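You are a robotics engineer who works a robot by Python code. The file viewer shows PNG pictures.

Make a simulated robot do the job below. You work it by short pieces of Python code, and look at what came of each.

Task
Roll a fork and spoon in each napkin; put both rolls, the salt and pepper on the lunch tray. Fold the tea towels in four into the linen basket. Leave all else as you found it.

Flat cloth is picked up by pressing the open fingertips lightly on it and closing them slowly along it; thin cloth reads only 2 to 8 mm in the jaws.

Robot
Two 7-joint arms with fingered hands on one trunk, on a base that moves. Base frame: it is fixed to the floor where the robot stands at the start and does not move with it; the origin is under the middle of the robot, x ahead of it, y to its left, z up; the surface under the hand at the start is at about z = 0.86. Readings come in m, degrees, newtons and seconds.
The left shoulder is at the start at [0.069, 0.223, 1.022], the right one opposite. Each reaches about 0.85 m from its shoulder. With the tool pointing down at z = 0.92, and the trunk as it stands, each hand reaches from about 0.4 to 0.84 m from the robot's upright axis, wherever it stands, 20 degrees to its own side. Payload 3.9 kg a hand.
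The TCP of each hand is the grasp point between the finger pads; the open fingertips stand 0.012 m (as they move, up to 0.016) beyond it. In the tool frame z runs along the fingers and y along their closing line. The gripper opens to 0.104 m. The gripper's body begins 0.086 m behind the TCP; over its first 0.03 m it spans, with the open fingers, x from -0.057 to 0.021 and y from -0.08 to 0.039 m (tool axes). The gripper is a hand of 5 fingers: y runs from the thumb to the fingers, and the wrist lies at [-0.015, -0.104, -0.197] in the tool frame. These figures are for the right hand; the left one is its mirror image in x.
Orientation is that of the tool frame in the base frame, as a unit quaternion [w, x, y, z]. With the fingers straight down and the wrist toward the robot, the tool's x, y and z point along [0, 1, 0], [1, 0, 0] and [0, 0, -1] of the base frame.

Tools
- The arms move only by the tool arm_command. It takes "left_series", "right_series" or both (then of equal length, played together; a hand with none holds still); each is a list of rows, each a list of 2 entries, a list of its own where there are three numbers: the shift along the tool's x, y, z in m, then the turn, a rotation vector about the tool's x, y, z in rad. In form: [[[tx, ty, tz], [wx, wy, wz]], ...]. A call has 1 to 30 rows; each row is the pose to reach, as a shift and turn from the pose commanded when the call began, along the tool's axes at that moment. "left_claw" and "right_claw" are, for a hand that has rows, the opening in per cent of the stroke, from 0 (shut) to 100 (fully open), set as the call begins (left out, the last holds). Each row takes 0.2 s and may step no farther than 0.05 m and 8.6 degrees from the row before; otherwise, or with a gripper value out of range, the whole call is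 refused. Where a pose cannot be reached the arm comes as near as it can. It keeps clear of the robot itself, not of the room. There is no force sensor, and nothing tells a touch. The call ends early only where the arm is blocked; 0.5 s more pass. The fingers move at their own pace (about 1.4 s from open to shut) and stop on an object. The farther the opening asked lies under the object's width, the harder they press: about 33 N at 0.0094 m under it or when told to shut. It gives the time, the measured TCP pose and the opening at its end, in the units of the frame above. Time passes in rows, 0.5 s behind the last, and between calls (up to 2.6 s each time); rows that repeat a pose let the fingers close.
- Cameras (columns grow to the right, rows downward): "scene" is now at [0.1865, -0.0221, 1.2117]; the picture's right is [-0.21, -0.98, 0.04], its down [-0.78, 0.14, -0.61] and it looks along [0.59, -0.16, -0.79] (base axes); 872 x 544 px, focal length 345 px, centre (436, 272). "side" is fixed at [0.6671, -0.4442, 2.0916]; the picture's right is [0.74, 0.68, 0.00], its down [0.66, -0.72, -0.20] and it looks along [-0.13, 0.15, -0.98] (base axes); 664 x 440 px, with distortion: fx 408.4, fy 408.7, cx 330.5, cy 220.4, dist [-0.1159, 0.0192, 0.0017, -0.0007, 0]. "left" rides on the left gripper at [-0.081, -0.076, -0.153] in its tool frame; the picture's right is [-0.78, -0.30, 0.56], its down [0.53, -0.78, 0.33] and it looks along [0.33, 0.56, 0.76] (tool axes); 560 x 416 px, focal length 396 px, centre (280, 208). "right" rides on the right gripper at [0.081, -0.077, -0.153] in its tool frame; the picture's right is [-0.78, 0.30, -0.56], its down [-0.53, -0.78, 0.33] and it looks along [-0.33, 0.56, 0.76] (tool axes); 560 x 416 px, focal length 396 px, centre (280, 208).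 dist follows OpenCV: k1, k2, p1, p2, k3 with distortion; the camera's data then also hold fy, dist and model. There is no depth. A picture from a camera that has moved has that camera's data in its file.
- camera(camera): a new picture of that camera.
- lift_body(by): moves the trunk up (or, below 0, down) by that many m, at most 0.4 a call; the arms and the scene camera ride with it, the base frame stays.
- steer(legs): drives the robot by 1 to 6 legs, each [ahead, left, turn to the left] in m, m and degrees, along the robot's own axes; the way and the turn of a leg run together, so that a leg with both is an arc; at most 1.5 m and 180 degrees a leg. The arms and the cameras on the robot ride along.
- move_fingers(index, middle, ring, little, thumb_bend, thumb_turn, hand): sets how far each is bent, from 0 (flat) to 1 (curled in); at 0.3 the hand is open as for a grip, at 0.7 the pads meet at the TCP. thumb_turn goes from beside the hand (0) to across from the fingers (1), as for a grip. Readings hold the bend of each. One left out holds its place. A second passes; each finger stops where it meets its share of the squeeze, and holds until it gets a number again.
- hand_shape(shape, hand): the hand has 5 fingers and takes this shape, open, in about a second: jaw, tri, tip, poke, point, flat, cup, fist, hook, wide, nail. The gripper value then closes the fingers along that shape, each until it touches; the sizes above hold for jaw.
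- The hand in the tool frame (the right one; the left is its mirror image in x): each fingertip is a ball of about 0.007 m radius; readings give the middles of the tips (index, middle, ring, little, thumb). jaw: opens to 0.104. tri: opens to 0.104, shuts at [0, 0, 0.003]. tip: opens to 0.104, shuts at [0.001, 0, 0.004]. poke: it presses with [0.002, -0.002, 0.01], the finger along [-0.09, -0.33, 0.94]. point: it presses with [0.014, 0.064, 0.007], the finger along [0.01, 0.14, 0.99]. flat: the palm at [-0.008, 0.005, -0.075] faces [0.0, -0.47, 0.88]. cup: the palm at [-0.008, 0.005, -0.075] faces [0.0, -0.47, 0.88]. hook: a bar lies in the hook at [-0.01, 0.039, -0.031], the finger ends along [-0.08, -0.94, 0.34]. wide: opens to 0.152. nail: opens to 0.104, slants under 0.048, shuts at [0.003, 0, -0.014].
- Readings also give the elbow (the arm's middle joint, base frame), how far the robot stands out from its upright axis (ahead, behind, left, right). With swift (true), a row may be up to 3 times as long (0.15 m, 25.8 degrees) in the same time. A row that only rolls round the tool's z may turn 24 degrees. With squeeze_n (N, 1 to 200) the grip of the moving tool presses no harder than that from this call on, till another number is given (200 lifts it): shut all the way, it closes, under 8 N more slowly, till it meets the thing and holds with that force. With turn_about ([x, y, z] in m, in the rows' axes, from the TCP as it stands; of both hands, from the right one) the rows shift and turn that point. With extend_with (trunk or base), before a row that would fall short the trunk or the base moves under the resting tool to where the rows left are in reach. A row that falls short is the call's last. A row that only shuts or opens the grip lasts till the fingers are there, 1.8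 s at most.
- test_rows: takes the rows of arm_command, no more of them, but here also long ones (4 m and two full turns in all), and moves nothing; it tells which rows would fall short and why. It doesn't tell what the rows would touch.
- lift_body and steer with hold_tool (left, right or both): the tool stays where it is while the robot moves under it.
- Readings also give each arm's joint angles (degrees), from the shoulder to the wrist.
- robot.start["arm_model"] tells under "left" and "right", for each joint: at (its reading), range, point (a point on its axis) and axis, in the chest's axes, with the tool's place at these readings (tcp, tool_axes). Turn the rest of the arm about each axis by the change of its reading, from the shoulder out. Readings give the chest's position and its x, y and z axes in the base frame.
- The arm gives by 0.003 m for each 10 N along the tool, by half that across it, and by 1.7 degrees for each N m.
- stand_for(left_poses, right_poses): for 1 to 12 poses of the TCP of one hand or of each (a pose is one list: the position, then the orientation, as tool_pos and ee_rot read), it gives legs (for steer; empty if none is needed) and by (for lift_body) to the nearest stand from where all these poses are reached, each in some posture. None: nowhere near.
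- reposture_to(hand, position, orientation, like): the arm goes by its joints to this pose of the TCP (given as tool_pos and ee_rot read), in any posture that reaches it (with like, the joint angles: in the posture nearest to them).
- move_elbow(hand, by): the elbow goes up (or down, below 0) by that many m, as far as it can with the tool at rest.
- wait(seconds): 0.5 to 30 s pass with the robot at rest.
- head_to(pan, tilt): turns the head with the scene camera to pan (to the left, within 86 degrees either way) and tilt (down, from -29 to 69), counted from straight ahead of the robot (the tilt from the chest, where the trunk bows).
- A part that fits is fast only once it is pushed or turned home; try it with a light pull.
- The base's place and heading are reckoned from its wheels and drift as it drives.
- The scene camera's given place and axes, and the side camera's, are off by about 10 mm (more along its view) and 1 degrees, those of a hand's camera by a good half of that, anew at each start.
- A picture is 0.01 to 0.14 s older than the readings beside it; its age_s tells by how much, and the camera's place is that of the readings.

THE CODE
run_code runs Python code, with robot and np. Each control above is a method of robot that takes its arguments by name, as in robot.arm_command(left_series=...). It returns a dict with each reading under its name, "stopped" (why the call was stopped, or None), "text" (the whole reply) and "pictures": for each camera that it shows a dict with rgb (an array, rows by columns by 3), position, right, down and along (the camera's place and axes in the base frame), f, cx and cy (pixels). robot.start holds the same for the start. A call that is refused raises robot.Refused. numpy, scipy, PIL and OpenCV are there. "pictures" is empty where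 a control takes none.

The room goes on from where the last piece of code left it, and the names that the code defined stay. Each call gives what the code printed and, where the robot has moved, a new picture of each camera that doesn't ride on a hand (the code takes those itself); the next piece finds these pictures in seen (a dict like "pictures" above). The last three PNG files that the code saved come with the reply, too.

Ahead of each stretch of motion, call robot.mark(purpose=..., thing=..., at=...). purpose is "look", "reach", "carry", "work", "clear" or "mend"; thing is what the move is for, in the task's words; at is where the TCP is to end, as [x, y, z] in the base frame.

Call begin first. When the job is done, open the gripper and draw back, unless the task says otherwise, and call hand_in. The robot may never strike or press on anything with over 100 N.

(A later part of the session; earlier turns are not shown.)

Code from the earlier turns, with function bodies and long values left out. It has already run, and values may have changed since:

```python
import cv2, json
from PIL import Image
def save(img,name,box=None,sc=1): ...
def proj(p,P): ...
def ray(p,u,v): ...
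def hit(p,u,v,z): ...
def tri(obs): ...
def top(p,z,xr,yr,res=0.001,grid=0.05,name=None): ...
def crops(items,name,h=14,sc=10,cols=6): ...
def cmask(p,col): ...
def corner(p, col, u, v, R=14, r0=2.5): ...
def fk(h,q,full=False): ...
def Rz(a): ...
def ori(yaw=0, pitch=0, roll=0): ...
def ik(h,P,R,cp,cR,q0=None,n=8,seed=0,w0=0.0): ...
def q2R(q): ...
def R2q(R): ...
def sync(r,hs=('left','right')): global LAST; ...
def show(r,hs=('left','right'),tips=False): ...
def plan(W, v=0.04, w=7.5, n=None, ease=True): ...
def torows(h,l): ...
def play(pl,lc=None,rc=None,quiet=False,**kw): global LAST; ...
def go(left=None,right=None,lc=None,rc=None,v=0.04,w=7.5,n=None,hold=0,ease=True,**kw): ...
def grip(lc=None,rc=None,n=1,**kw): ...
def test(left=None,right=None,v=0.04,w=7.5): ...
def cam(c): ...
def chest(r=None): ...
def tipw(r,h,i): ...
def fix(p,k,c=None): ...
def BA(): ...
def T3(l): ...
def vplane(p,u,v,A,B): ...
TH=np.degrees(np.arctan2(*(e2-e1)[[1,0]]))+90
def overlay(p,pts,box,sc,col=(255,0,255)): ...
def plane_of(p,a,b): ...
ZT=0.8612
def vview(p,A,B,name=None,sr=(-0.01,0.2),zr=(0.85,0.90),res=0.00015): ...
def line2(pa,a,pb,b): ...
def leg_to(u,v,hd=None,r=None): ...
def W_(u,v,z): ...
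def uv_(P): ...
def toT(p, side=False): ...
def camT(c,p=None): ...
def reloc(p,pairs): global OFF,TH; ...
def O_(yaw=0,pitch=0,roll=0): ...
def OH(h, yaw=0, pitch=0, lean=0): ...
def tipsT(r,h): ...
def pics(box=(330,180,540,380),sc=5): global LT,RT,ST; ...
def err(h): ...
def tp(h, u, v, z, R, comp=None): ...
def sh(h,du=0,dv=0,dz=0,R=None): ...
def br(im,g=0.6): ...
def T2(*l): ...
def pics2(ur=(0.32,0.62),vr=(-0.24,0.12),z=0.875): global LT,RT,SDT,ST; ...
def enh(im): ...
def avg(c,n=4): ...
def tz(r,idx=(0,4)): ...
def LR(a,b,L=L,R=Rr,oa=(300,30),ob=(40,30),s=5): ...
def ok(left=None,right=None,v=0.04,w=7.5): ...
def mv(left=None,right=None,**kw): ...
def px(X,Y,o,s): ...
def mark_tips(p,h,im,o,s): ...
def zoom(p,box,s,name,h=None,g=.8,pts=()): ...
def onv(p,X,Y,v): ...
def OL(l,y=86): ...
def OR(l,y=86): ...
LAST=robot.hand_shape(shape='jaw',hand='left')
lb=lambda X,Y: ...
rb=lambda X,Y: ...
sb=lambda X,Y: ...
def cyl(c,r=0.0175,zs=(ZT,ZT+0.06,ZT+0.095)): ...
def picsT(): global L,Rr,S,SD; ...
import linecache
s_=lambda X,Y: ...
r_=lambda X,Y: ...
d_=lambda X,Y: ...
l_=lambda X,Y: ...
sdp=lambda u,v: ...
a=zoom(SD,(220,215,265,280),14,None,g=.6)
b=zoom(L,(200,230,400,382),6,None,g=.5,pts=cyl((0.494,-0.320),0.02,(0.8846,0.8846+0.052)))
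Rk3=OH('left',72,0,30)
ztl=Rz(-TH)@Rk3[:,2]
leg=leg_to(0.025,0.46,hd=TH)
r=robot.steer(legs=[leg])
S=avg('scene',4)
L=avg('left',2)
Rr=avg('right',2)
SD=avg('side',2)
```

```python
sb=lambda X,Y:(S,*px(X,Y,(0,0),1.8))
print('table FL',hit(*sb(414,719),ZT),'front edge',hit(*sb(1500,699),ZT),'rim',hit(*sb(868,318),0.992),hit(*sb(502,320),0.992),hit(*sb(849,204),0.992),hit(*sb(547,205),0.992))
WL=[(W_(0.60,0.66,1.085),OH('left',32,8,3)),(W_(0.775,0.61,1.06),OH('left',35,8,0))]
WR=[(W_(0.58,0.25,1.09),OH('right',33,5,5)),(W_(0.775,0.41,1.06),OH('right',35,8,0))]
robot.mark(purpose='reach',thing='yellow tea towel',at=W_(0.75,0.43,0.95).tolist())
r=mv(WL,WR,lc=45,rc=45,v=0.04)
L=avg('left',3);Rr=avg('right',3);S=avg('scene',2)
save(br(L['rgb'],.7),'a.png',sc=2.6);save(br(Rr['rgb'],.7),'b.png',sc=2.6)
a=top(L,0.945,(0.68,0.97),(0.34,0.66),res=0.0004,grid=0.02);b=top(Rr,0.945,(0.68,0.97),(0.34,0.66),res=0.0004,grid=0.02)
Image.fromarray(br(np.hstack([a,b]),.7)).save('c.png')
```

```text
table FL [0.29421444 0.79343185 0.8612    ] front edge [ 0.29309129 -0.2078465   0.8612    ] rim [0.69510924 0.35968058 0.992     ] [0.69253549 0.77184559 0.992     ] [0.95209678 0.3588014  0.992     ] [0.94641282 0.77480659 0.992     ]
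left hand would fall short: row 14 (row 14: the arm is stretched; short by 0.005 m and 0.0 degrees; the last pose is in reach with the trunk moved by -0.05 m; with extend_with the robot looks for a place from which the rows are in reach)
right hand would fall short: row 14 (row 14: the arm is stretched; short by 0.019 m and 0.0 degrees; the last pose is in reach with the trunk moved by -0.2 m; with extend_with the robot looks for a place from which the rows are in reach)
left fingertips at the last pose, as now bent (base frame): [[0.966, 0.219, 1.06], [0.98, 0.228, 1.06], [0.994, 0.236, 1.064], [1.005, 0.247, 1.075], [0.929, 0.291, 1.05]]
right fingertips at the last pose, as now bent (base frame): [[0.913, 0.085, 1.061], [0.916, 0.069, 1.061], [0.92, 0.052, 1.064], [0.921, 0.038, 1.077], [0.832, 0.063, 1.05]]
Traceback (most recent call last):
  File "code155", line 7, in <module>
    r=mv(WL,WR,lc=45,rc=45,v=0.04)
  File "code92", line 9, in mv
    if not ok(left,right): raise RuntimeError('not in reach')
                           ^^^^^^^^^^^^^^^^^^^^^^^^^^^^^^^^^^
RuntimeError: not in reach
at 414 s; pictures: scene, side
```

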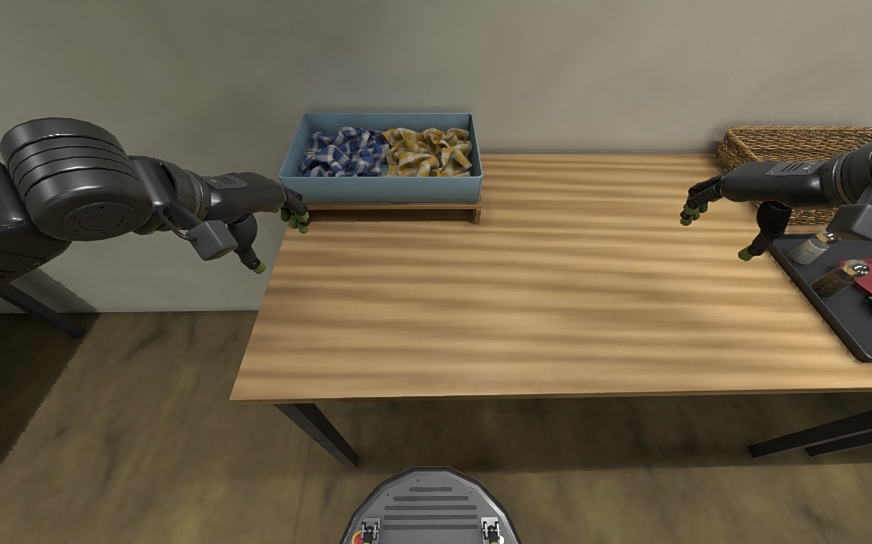

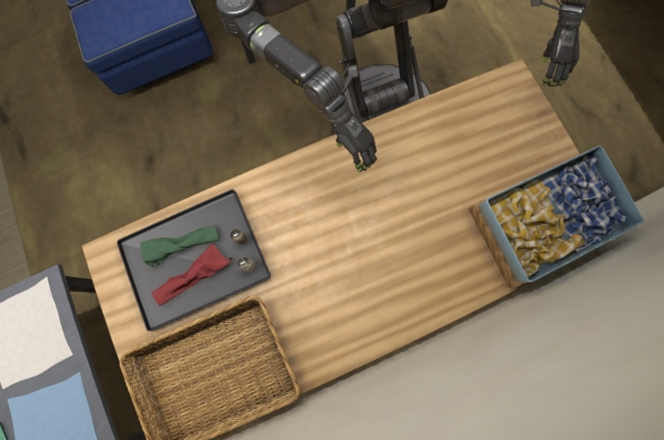

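```python
cp,cR=chest()
for h in('left','right'):
    pts=fk(h,np.array(LAST[h+'_joint angles']),True)[2]
    print(h,[uv_(cp+cR@p).round(3).tolist() for p in pts])
print(uv_(cp),robot.start['chest position'],robot.start['chest axes'],robot.start['stands out'],LAST['stands out'])
def pose7(P,R): return list(map(float,W_(*P)))+R2q(R)
print(robot.stand_for(left_poses=[pose7((0.76,0.56,0.94),OH('left',60,0,0)),pose7((0.775,0.61,1.06),OH('left',35,8,0))],right_poses=[pose7((0.76,0.42,0.94),OH('right',60,0,0)),pose7((0.775,0.41,1.06),OH('right',35,8,0))])['text'])
```

```text
left [[0.037, 0.63, 1.249], [0.038, 0.7, 1.248], [0.072, 0.789, 1.227], [0.171, 0.992, 1.181], [0.234, 0.919, 1.205], [0.329, 0.744, 1.257], [0.362, 0.728, 1.217]]
right [[0.032, 0.323, 1.25], [0.031, 0.254, 1.25], [0.033, 0.155, 1.251], [0.058, -0.073, 1.254], [0.155, -0.055, 1.262], [0.344, 0.025, 1.276], [0.376, 0.035, 1.232]]
[-0.00350706  0.47624341  1.2489    ] [0.0319, -0.0013, 1.0287] [[0.9782, 0.0002, -0.2076], [0.0, 1.0, 0.0009], [0.2076, -0.0009, 0.9782]] [0.658, 0.432, 0.44, 0.585] [0.496, 0.325, 0.594, 0.61]
legs: [[0.225, -0.075, 0.0]]
by: 0.0
at 414 s; pictures: scene, side
```

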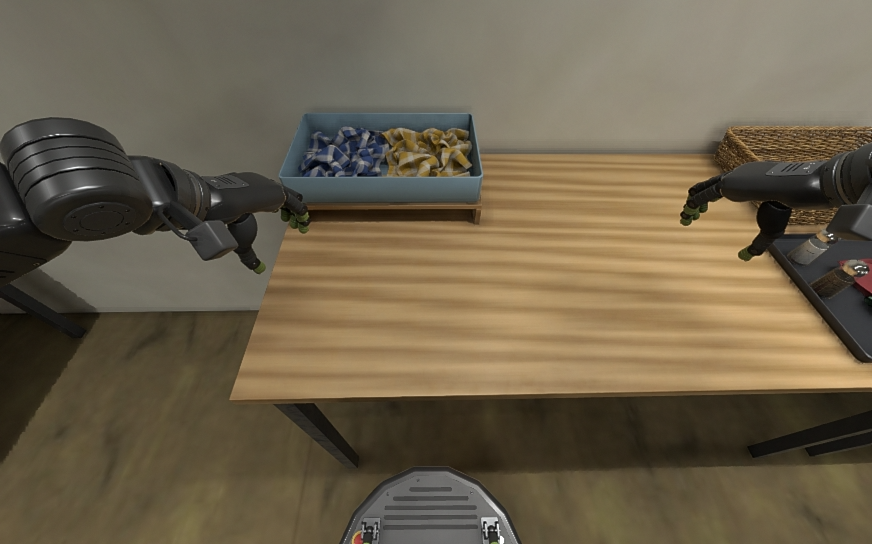

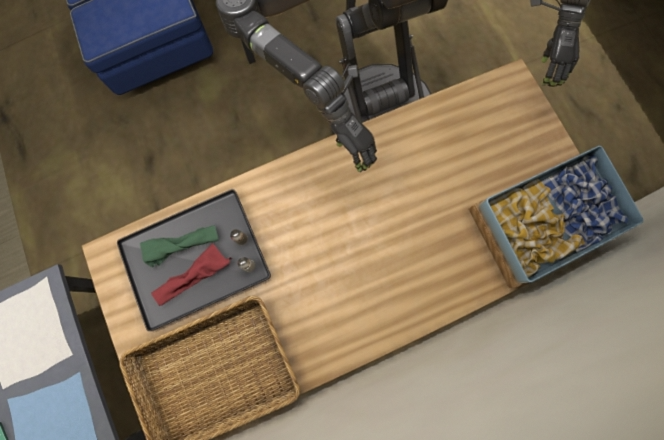

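```python
SD=avg('side',4)
zoom(SD,(310,0,480,150),8,'a.png',g=.45)
def hitv(p,X,Y,v):
    d=ray(p,X,Y);return (p['position']+d*(v-p['position'][1])/d[1]).round(3)
print(SD['position'])
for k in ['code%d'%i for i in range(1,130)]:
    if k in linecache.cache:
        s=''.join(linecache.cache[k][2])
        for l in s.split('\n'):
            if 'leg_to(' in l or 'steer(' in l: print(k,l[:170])
```

```text
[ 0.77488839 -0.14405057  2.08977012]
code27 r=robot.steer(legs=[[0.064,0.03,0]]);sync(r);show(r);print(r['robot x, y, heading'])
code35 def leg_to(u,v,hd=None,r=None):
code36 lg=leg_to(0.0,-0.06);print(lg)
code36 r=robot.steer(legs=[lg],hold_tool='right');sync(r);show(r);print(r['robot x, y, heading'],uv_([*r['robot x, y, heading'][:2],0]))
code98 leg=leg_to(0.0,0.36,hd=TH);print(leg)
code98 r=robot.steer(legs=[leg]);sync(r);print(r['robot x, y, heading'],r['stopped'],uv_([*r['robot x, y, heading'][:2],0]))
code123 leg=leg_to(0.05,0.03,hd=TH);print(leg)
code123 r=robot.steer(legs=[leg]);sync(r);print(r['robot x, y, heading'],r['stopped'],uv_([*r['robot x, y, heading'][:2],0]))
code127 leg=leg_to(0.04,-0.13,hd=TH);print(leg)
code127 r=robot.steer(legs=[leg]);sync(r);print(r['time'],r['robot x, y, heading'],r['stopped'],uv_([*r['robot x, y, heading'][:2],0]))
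at 414 s; pictures: a.png
```

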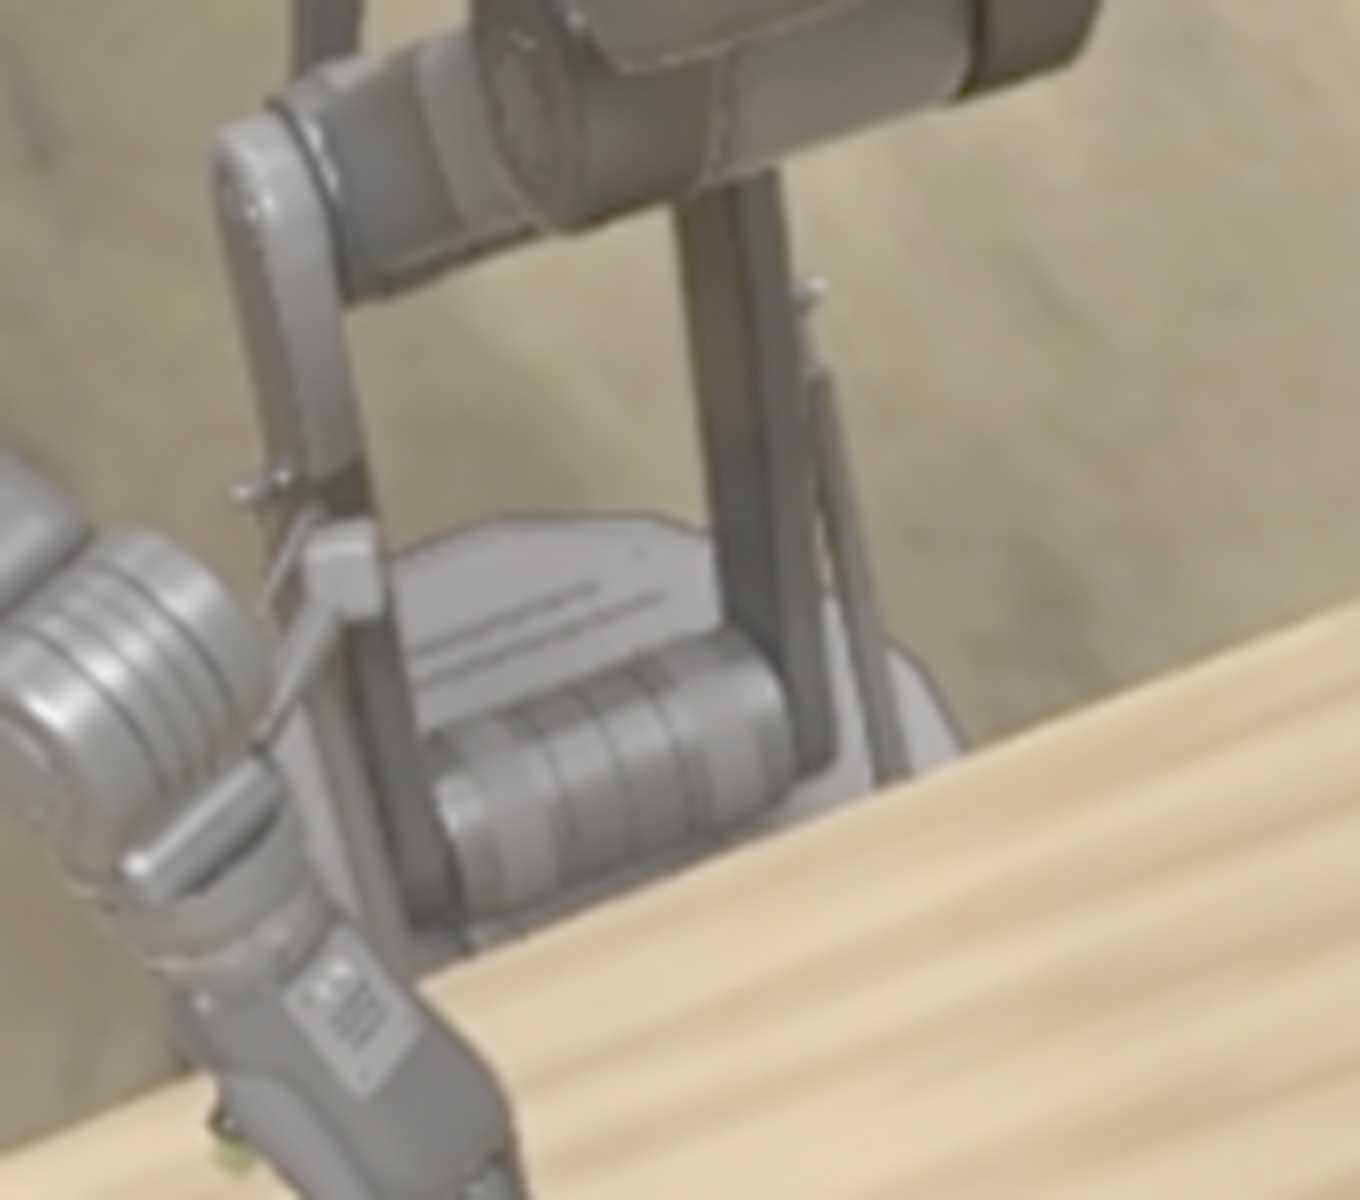

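```python
for n,(X,Y) in dict(waist_front=(835,135),waist_mid=(790,55),knee_mid=(590,135),base_joint=(610,790),base_back=(430,535)).items():
    print(n,hitv(SD,*px(X,Y,(310,0),8),0.475))
print('chest corner',hitv(SD,*px(622,68,(310,0),8),0.475-0.12))
# base front seen by the head camera
for z in(0.15,0.2,0.25,0.3): print(z,hit(S,430,467,z).round(3),hit(S,338,543,z).round(3))
print(S['position'])
```

```text
waist_front [0.055 0.475 0.949]
waist_mid [0.014 0.475 0.951]
knee_mid [-0.119  0.475  0.746]
base_joint [0.019 0.475 0.319]
base_back [-0.219  0.475  0.249]
chest corner [0.067 0.355 1.06 ]
0.15 [0.297 0.47  0.15 ] [0.108 0.74  0.15 ]
0.2 [0.289 0.47  0.2  ] [0.108 0.729 0.2  ]
0.25 [0.282 0.47  0.25 ] [0.108 0.719 0.25 ]
0.3 [0.275 0.471 0.3  ] [0.108 0.709 0.3  ]
[0.10678966 0.47615206 1.42973952]
at 414 s; pictures: none, as the robot has not moved
```

```python
print('leg foot',hit(*sb(645,841),0),hit(*sb(628,838),0))
leg=leg_to(0.135,0.43,hd=TH);print(leg)
t0=LAST['time']
r=robot.steer(legs=[leg]);sync(r);print(r['time']-t0,r['robot x, y, heading'],r['stopped'],uv_([*r['robot x, y, heading'][:2],0]))
WL=[(W_(0.68,0.63,1.085),OH('left',28,10,3)),(W_(0.80,0.61,1.06),OH('left',25,12,0))]
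WR=[(W_(0.66,0.24,1.09),OH('right',30,7,5)),(W_(0.80,0.39,1.06),OH('right',25,12,0))]
r=mv(WL,WR,lc=45,rc=45,v=0.04)
L=avg('left',3);Rr=avg('right',3);S=avg('scene',2)
save(br(L['rgb'],.7),'a.png',sc=2.6);save(br(Rr['rgb'],.7),'b.png',sc=2.6)
a=top(L,0.945,(0.68,0.97),(0.34,0.66),res=0.0004,grid=0.02);b=top(Rr,0.945,(0.68,0.97),(0.34,0.66),res=0.0004,grid=0.02)
Image.fromarray(br(np.hstack([a,b]),.7)).save('c.png')
```

```text
leg foot [0.32490095 0.73015494 0.        ] [0.33102551 0.76503563 0.        ]
[0.11101064369730232, -0.04263976844843037, 0.6360057101258008]
1.6999999999999886 [0.2894, 0.3491, -23.5] None [0.13083074 0.43189698 0.        ]
t 419.7 stopped None
  left pos [0.9731, 0.2511, 1.0624] err mm [-1.4  2.7  2.4] rot err 0.2 w 0.0458 bend [0.52, 0.52, 0.52, 0.52, 0.54, 1.0] q [69.0, 34.0, -54.3, 74.2, 60.1, -57.6, 7.3] elb [0.699, 0.5948, 1.1581]
  right pos [0.8891, 0.047, 1.0592] err mm [ 1.5  0.7 -0.8] rot err 0.2 w 0.0466 bend [0.52, 0.52, 0.52, 0.52, 0.51, 1.0] q [90.3, 21.0, -93.1, 69.1, 65.7, -43.3, 34.4] elb [0.4596, -0.0777, 1.2479]
at 420 s; pictures: scene, side, a.png, b.png, c.png
```

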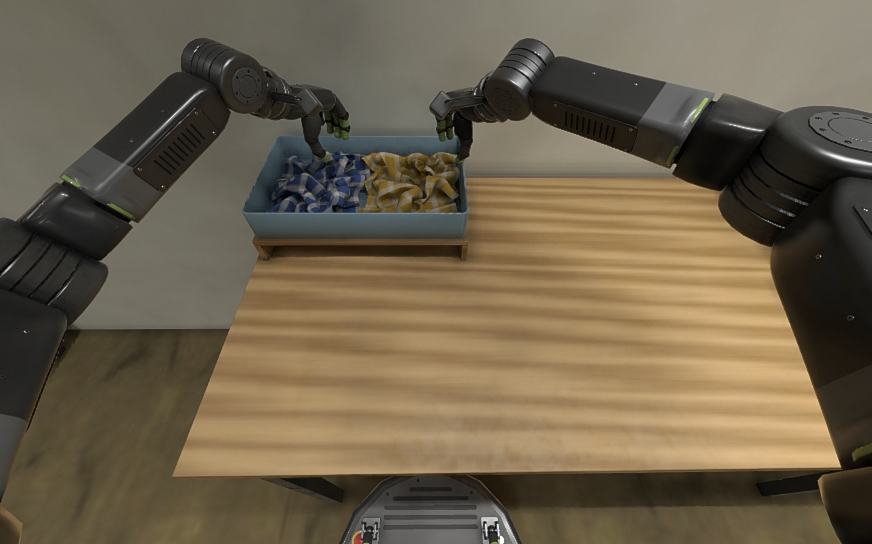

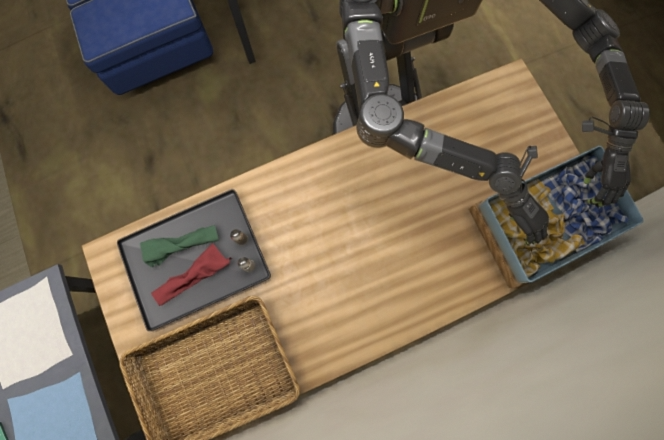

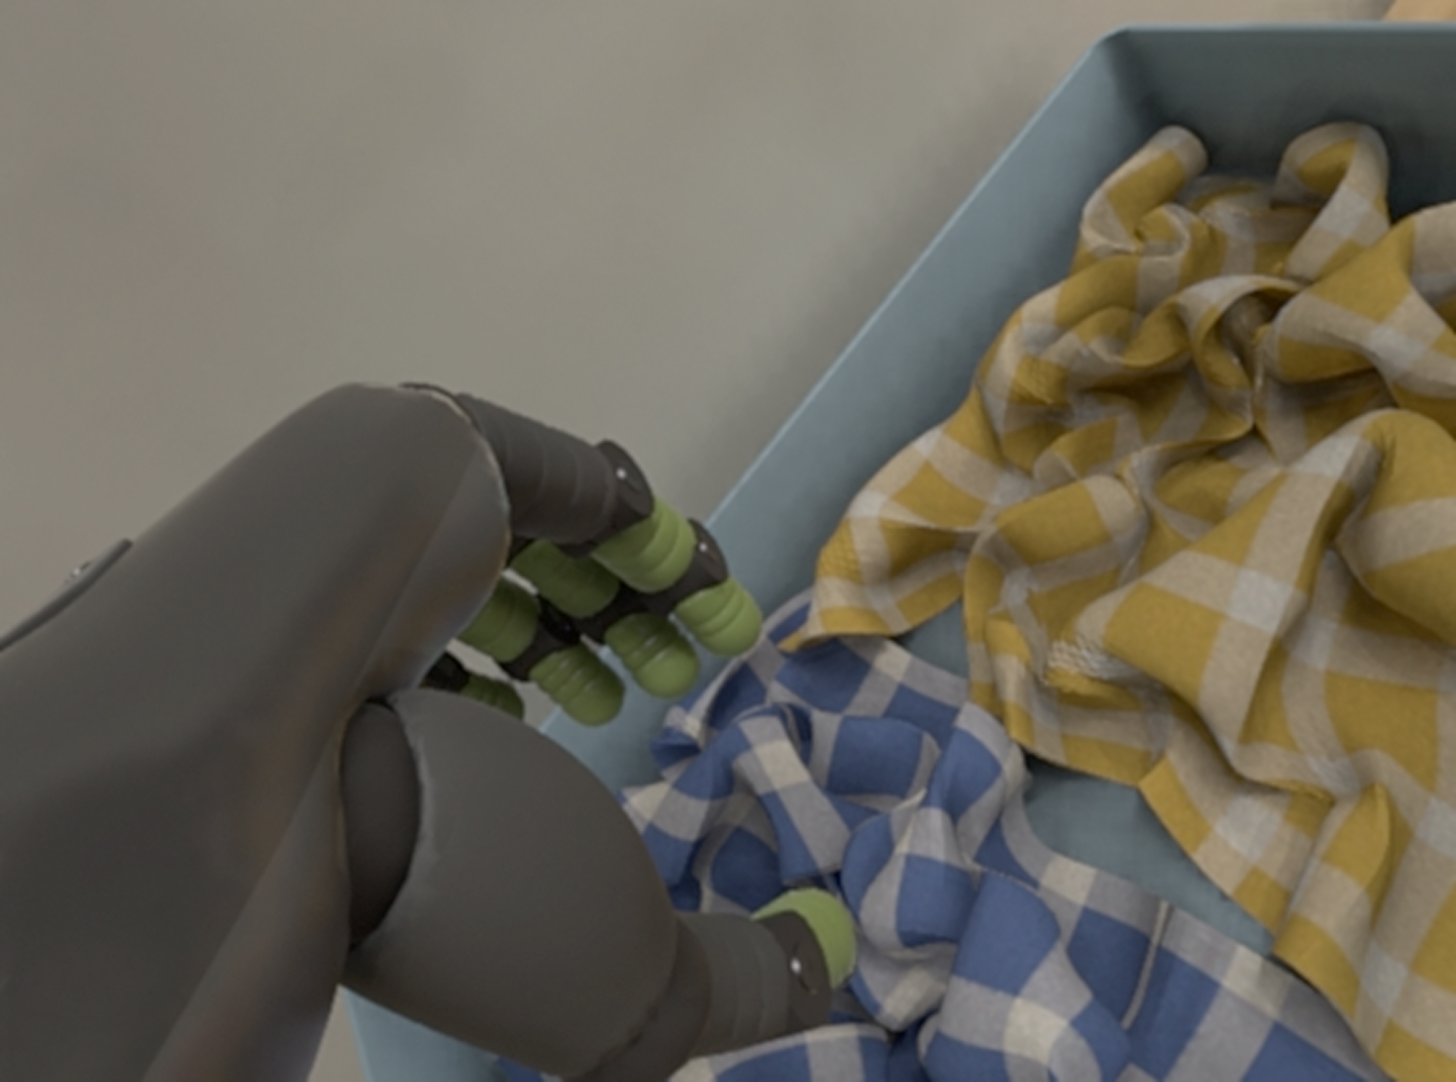

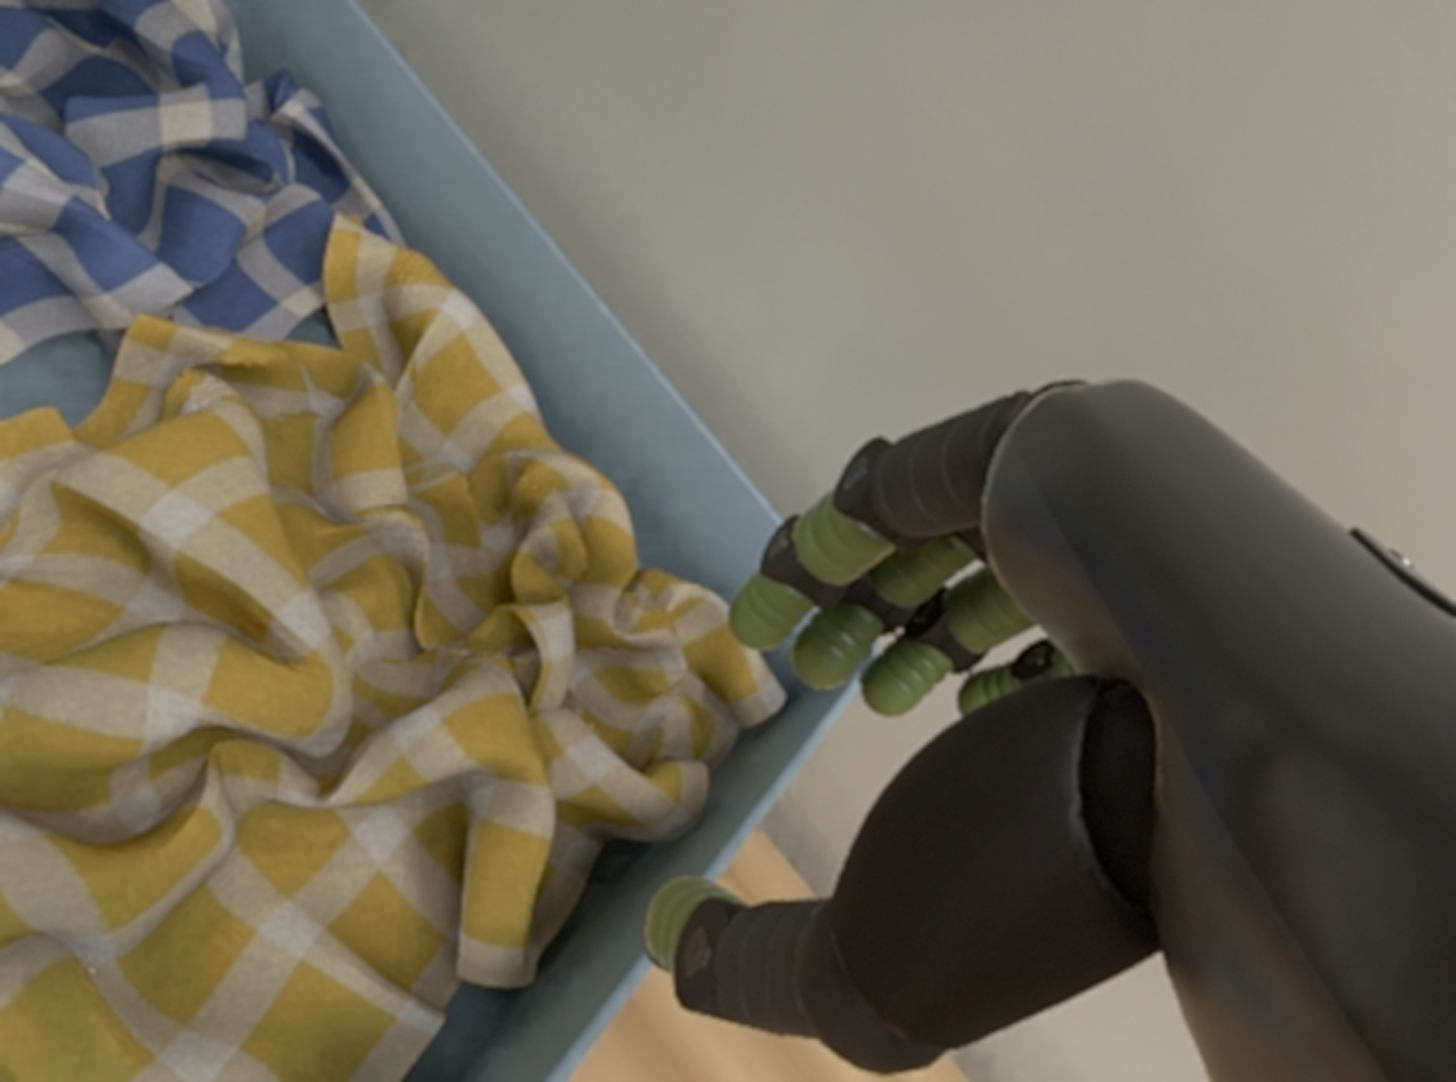

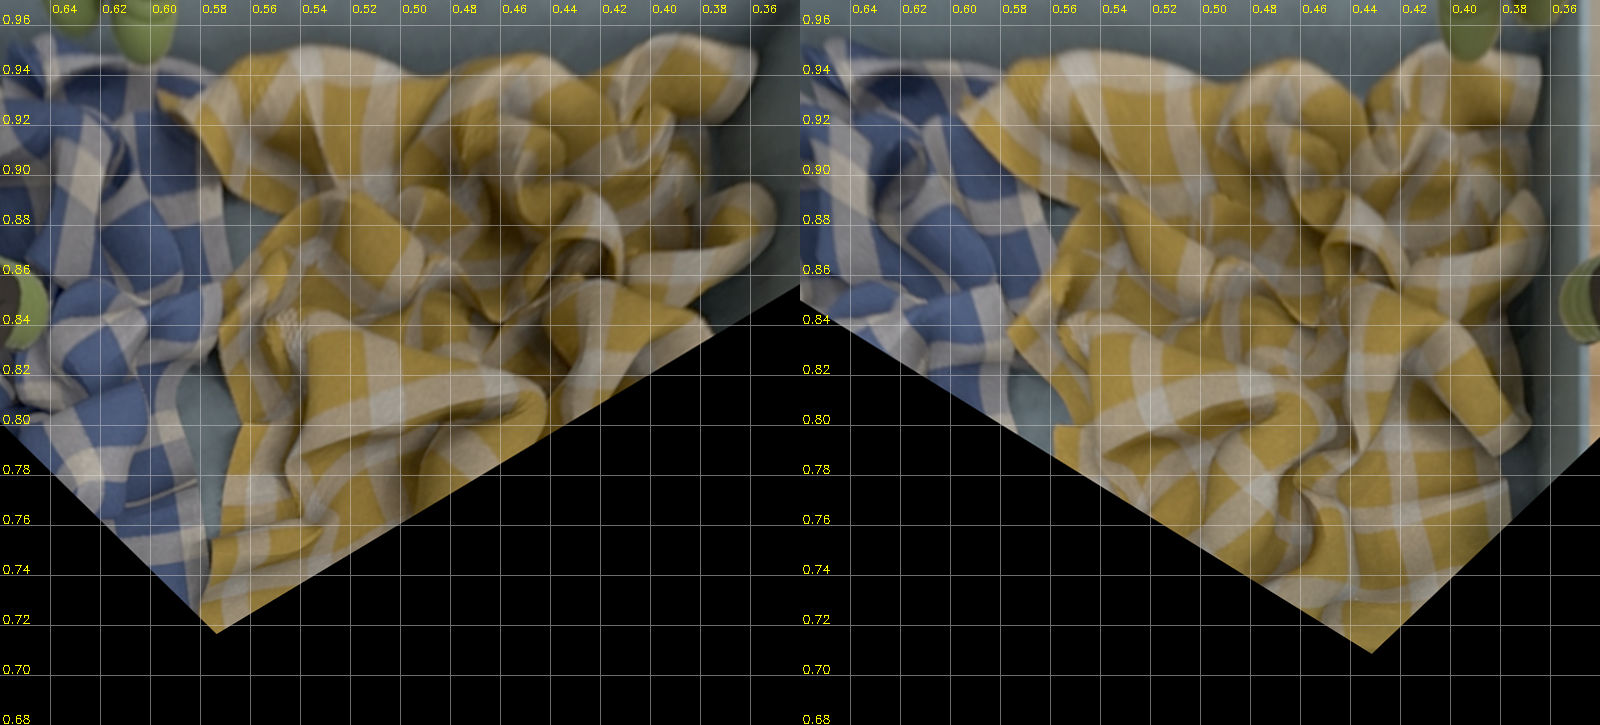

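```python
from scipy.ndimage import uniform_filter, gaussian_filter, median_filter
def sweep(ps,ur,vr,zs,res=0.0007,sig=4):
    best=None
    C=[]
    for z in zs:
        ims=[cv2.cvtColor(top(p,z,ur,vr,res,0),cv2.COLOR_RGB2LAB).astype(np.float32) for p in ps]
        c=0;n=0
        for i in range(len(ps)):
            for j in range(i):
                num=0;da=0;db=0
                for ch,wt in((0,1),(2,1.5)):
                    a=ims[i][...,ch]*wt;b=ims[j][...,ch]*wt
                    G=lambda x:cv2.GaussianBlur(x,(0,0),sig)
                    ma,mb=G(a),G(b);num=num+G(a*b)-ma*mb;da=da+G(a*a)-ma*ma;db=db+G(b*b)-mb*mb
                c=c+num/np.sqrt((da+2)*(db+2));n+=1
        C.append(cv2.GaussianBlur(c/n,(0,0),2))
    C=np.array(C);return np.array(zs)[C.argmax(0)],C.max(0)
def hmap(ps,ur,vr,z0,z1,name,res=0.0007,sig=4,sc=2,thr=0.5,dz=0.0015):
    zs=np.arange(z0,z1,dz);Z,Q=sweep(ps,ur,vr,zs,res,sig);Z=median_filter(Z,5)
    xs=np.arange(ur[1],ur[0],-res); ys=np.arange(vr[1],vr[0],-res);X,Y=np.meshgrid(xs,ys,indexing='ij')
    uv=proj(ps[0],np.stack([X,Y,Z],-1)).astype(np.float32);tex=br(cv2.remap(ps[0]['rgb'],uv[...,0],uv[...,1],cv2.INTER_CUBIC),.7)
    col=cv2.applyColorMap(((Z-z0)/(z1-z0)*255).astype(np.uint8),cv2.COLORMAP_TURBO)[...,::-1].copy();col[Q<thr]=0
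    out=[]
    for im in(tex,col):
        im=cv2.resize(im,None,fx=sc,fy=sc,interpolation=cv2.INTER_CUBIC);ov=im.copy()
        for x in np.arange(np.ceil(ur[0]/.02)*.02,ur[1],.02):
            r_=int((ur[1]-x)/res*sc);cv2.line(ov,(0,r_),(im.shape[1],r_),(255,255,255),1)
        for y in np.arange(np.ceil(vr[0]/.02)*.02,vr[1],.02):
            c=int((vr[1]-y)/res*sc);cv2.line(ov,(c,0),(c,im.shape[0]),(255,255,255),1)
        im=cv2.addWeighted(ov,.3,im,.7,0)
        for x in np.arange(np.ceil(ur[0]/.02)*.02,ur[1],.02): cv2.putText(im,'%.2f'%x,(2,int((ur[1]-x)/res*sc)-2),0,.4,(255,255,255),1)
        for y in np.arange(np.ceil(vr[0]/.02)*.02,vr[1],.02): cv2.putText(im,'%.2f'%y,(int((vr[1]-y)/res*sc)+2,12),0,.35,(255,255,255),1)
        out.append(im)
    Image.fromarray(np.hstack(out) if out[0].shape[0]>out[0].shape[1]*.6 else np.vstack(out)).save(name)
    def H(u,v):
        i=int(round((ur[1]-u)/res));j=int(round((vr[1]-v)/res));return Z[i,j] if Q[i,j]>thr else np.nan
    return H
H=hmap([L,Rr],(0.82,0.97),(0.35,0.64),0.92,0.985,'a.png',res=0.0006,sc=2.6)
vs=np.arange(0.61,0.355,-0.01);print('    ',' '.join('%3d'%round(v*100) for v in vs))
for u in np.arange(0.95,0.855,-0.005): print('%.3f'%u,' '.join('%3d'%round((H(u,v)-0.9)*1000) if H(u,v)==H(u,v) else '  .' for v in vs))
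l_=lambda X,Y:(L,*px(X,Y,(0,0),2.6));r_=lambda X,Y:(Rr,*px(X,Y,(0,0),2.6))
T2(l_(780,648),r_(335,213));T2(l_(868,505),r_(463,305));T2(l_(1120,27),r_(865,665));
```

```text
61  60  59  58  57  56  55  54  53  52  51  50  49  48  47  46  45  44  43  42  41  40  39  38  37  36
0.950  36  48   .  47  51  45  50  56  56  54  51  48  47  42  42  42  57  54  54  53  51   .   .  32  23   .
0.945  33  39  41  51  62  48  51  63  60  59  56  53  50  45  47  47  59  59  60  56  53   .   .  33  27  54
0.940  47  57  44  51  54  51  54  68  65  63  59  56  56  60  51  50  62  62  63  54  53  45  41  36  30  56
0.935  51  62  45  53  56  56  57  72  69  66  62  56  60  65  54  71  68  69  66  54  54  45  44  39  54  56
0.930  39  66  47  53  56  59  59  77  74  72  60  57  65  54  57  74  74  71  72  56  41  48  47  44  39  59
0.925  41  71  59  53  57  78  60  81  78  75  65  48  77  56  60  78  77  74  77  81  20   .  50  47  44  48
0.920  41  75  63  69  59  83  83  84  59  71  68  45  78  80  60  84  81  80  83  56  24  23  56  50  35  45
0.915  44  80  20  80  57  44  35  62  56  75  83  36  81  84  60  62  72  84   .  57  29  27  59  54  36  47
0.910  45  36  24  84  57  30  42  60  56  80  30  33  48  60  62  65  75  57   .   .  32  30  60  38  36  44
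0.905  44  36  27  59  57  30  47  59  75  84  78  33  50  60  62  69  66  60   .   .  35  44  63  41  38  50
0.900  44  38  20  57  33  33  53  59  56  84   .   .  53  59  63  74  69  65   .  33   .  44  66  41   .  53
0.895  45  41  24  27  32  36  57  75  53   .   .   .   .  41  63  77  72  68   .  68   .  36  41  44  24  54
0.890  42  42  44  26  29  39   .  77  53   .   .   .   .  45  41  65  77  62   .  57   .  75  42  47   .  57
0.885  42  44  41  24   .   .   .  35   .   .   .  75  47  33  33  29  83  21  62  60   .   .  29   .  77  63
0.880  44  42  42  24   .   .  47  36   .  35   .   .  48  36  29  32  57  20  65   .   .   .  33  50  77  65
0.875  29  41  38  24   .  35  48  39  57  44   .   .  23  65  32  59  59  60  69   .   .  39  38  56  66  63
0.870  27  45  36  24  26  20  48  38  45  56  63   .   .  30  84  41  60  62  66   .   .  41  45  60  66  63
0.865   .  54   .  81  26  47   .  35  45  50  66  57  50  35  47  32  56  68  68   .   .  45  50  63  65  63
0.860   .  84   .  84  20   .  51  33  41  51  54  57  41  41  51  36  50  72  68   .  53  51  56  63  35  65
[0.9263 0.597  0.9468] [[2.5, 2.1], [2.7, -1.9]]
[0.9243 0.5404 0.9635] [[-0.1, -0.1], [-0.1, 0.1]]
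[0.944  0.3606 0.9893] [[3.6, 3.1], [3.8, -3.0]]
at 420 s; pictures: a.png
```

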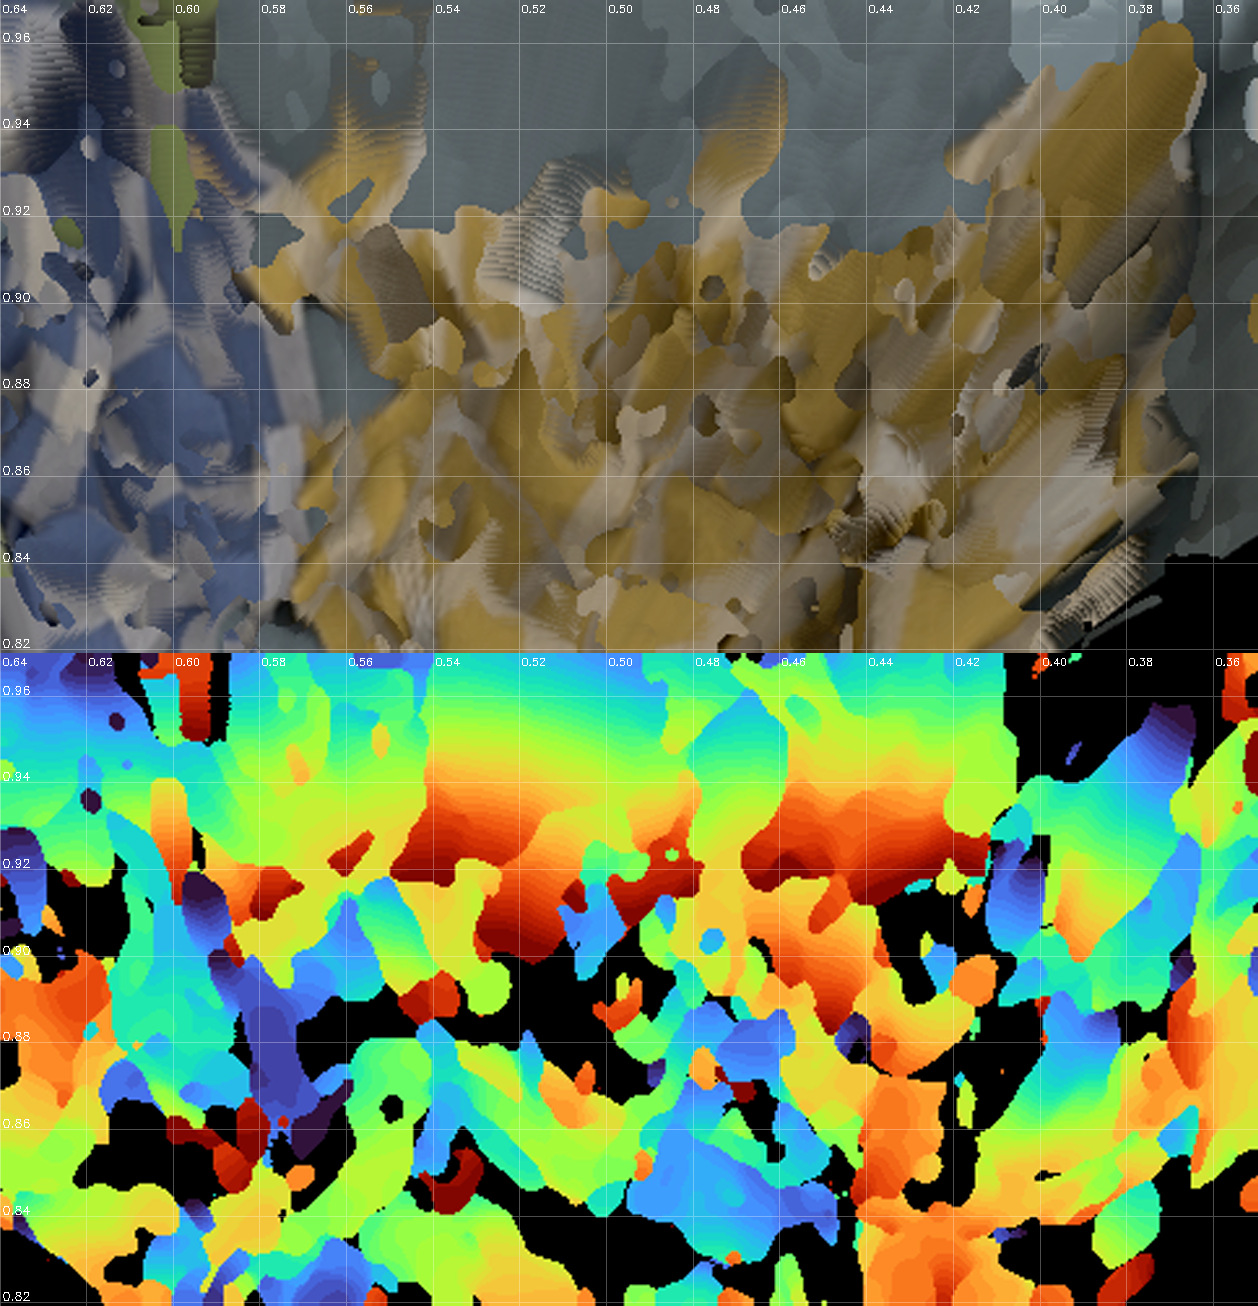

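```python
L=avg('left',5);Rr=avg('right',5);S=avg('scene',6)
zoom(L,(270,150,400,280),8,'a.png',g=.55);zoom(Rr,(90,55,230,185),8,'b.png',g=.55);zoom(S,(335,135,415,195),16,'c.png',g=.6);
```

```text
at 420 s; pictures: a.png, b.png, c.png
```

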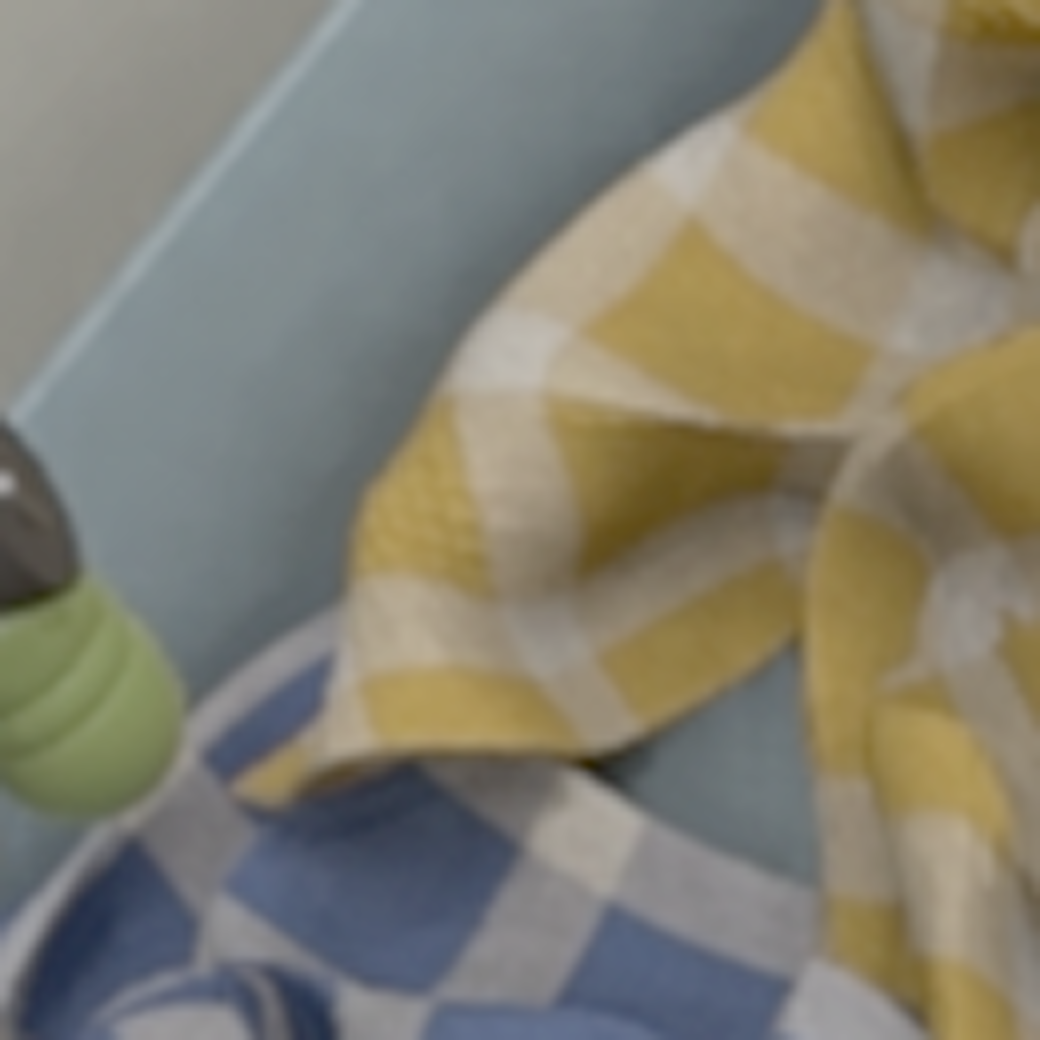

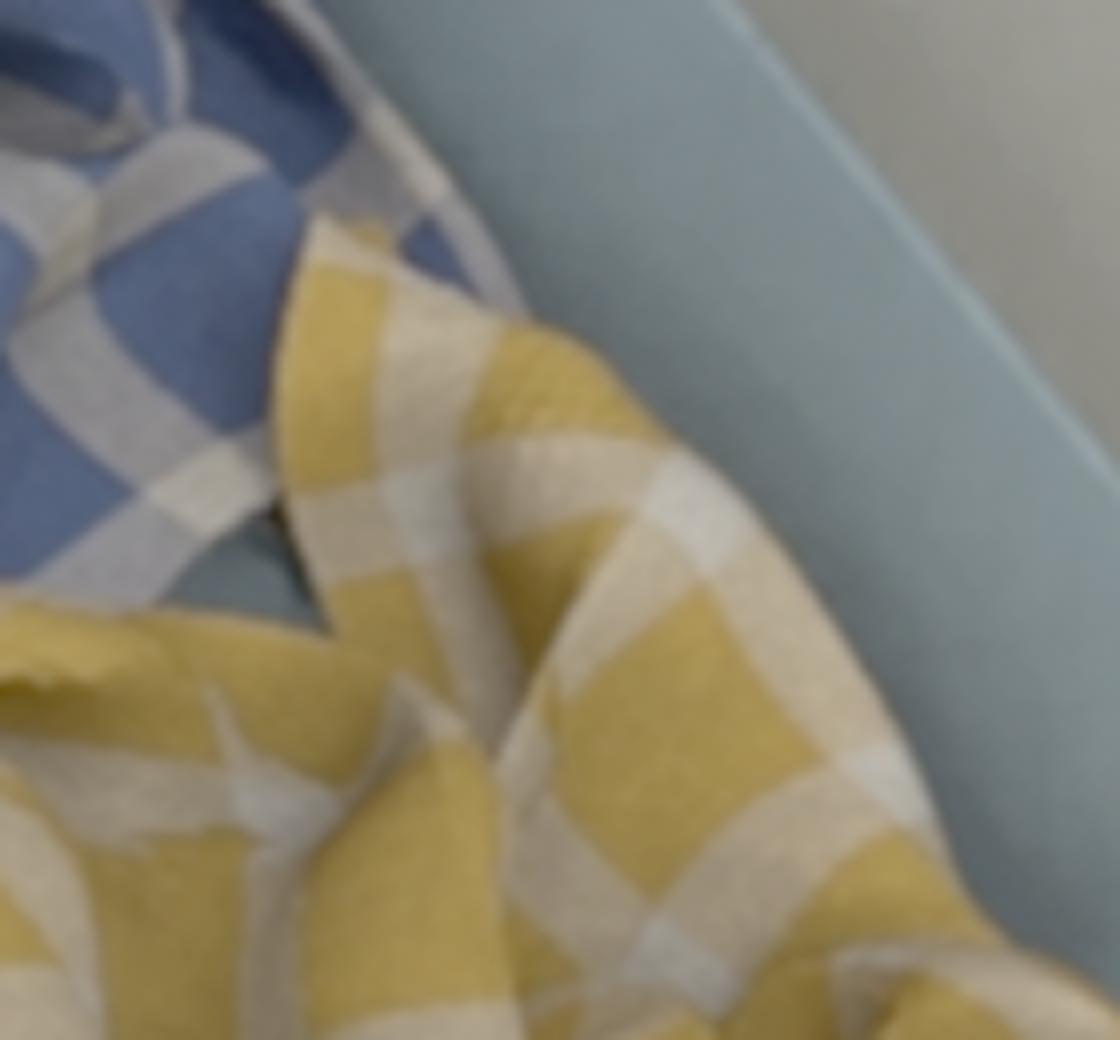

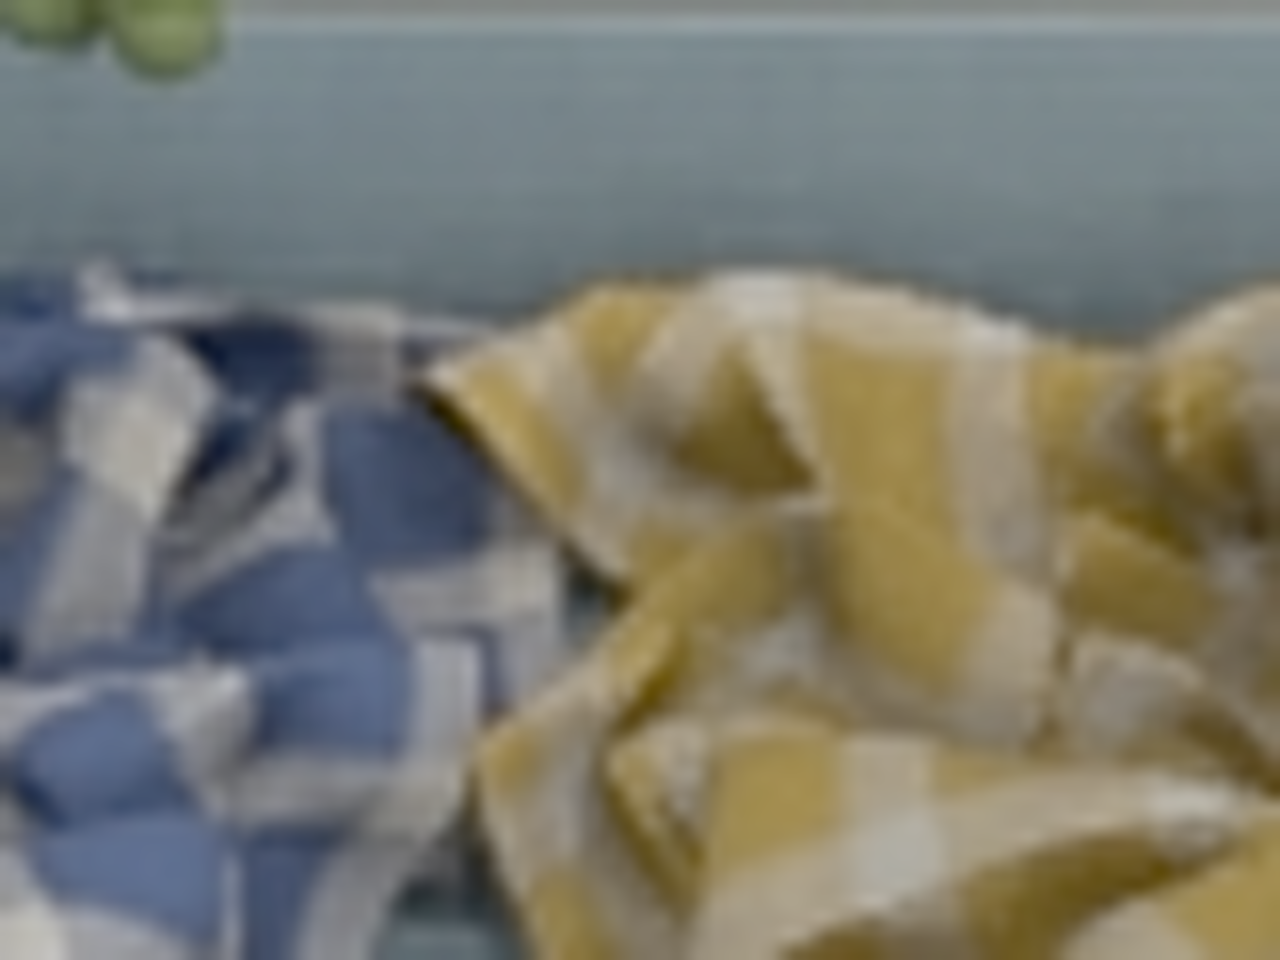

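```python
l_=lambda X,Y:(L,*px(X,Y,(270,150),8));r_=lambda X,Y:(Rr,*px(X,Y,(90,55),8));s_=lambda X,Y:(S,*px(X,Y,(335,135),16))
print('ridge left end');T2(l_(335,755),r_(322,222),s_(432,378))
print('ridge mid');T2(l_(365,495),r_(570,335),s_(600,288))
print('crossing');T2(l_(505,350),r_(695,505),s_(760,295))
print('crossing2');T2(l_(700,165),r_(885,780),s_(985,330))
print('front crossing');T2(l_(550,635),r_(428,515),s_(610,480))
print('edge pt');T2(l_(620,745),r_(310,540),s_(600,570))
print('tip');T2(l_(232,790),r_(385,225))
print('blue crossing');T2(l_(583,835),r_(210,487),s_(520,590))
print('blue far edge');T2(l_(170,745),r_(395,150),s_(355,315))
print('rim',hit(*l_(200,190),0.990),hit(*r_(900,230),0.990),hit(*s_(600,25),0.990))
print('wall?',hit(S,700,178,ZT),hit(S,150,329,0))
```

```text
ridge left end
[0.9093 0.5853 0.9609] [[0.8, -1.4], [0.9, -0.4], [-0.7, 0.5]]
ridge mid
[0.923  0.5618 0.967 ] [[1.6, -0.1], [2.0, -0.7], [-0.6, 0.3]]
crossing
[0.9234 0.5395 0.965 ] [[1.2, -0.8], [2.0, -0.6], [-0.8, 0.6]]
crossing2
[0.932  0.5074 0.9528] [[0.3, -1.2], [1.1, -1.3], [-0.3, 0.9]]
front crossing
[0.9138 0.561  0.9412] [[0.5, 0.1], [0.7, -1.3], [0.2, 0.4]]
edge pt
[0.9035 0.5647 0.9335] [[0.6, -1.3], [0.7, 0.5], [-0.8, 0.2]]
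tip
[0.9386 0.5977 0.9397] [[0.4, 0.3], [0.4, -0.3]]
blue crossing
[0.899  0.5752 0.9329] [[1.1, -0.6], [1.2, -0.6], [-0.5, 0.3]]
blue far edge
[0.9338 0.598  0.9551] [[1.1, 1.2], [1.5, -2.0], [0.3, 0.4]]
rim [0.95200409 0.54766269 0.99      ] [0.94773014 0.55036351 0.99      ] [0.95439088 0.56046809 0.99      ]
wall? [ 0.97529344 -0.29733231  0.8612    ] [0.99879607 1.70733878 0.        ]
at 420 s; pictures: none, as the robot has not moved
```

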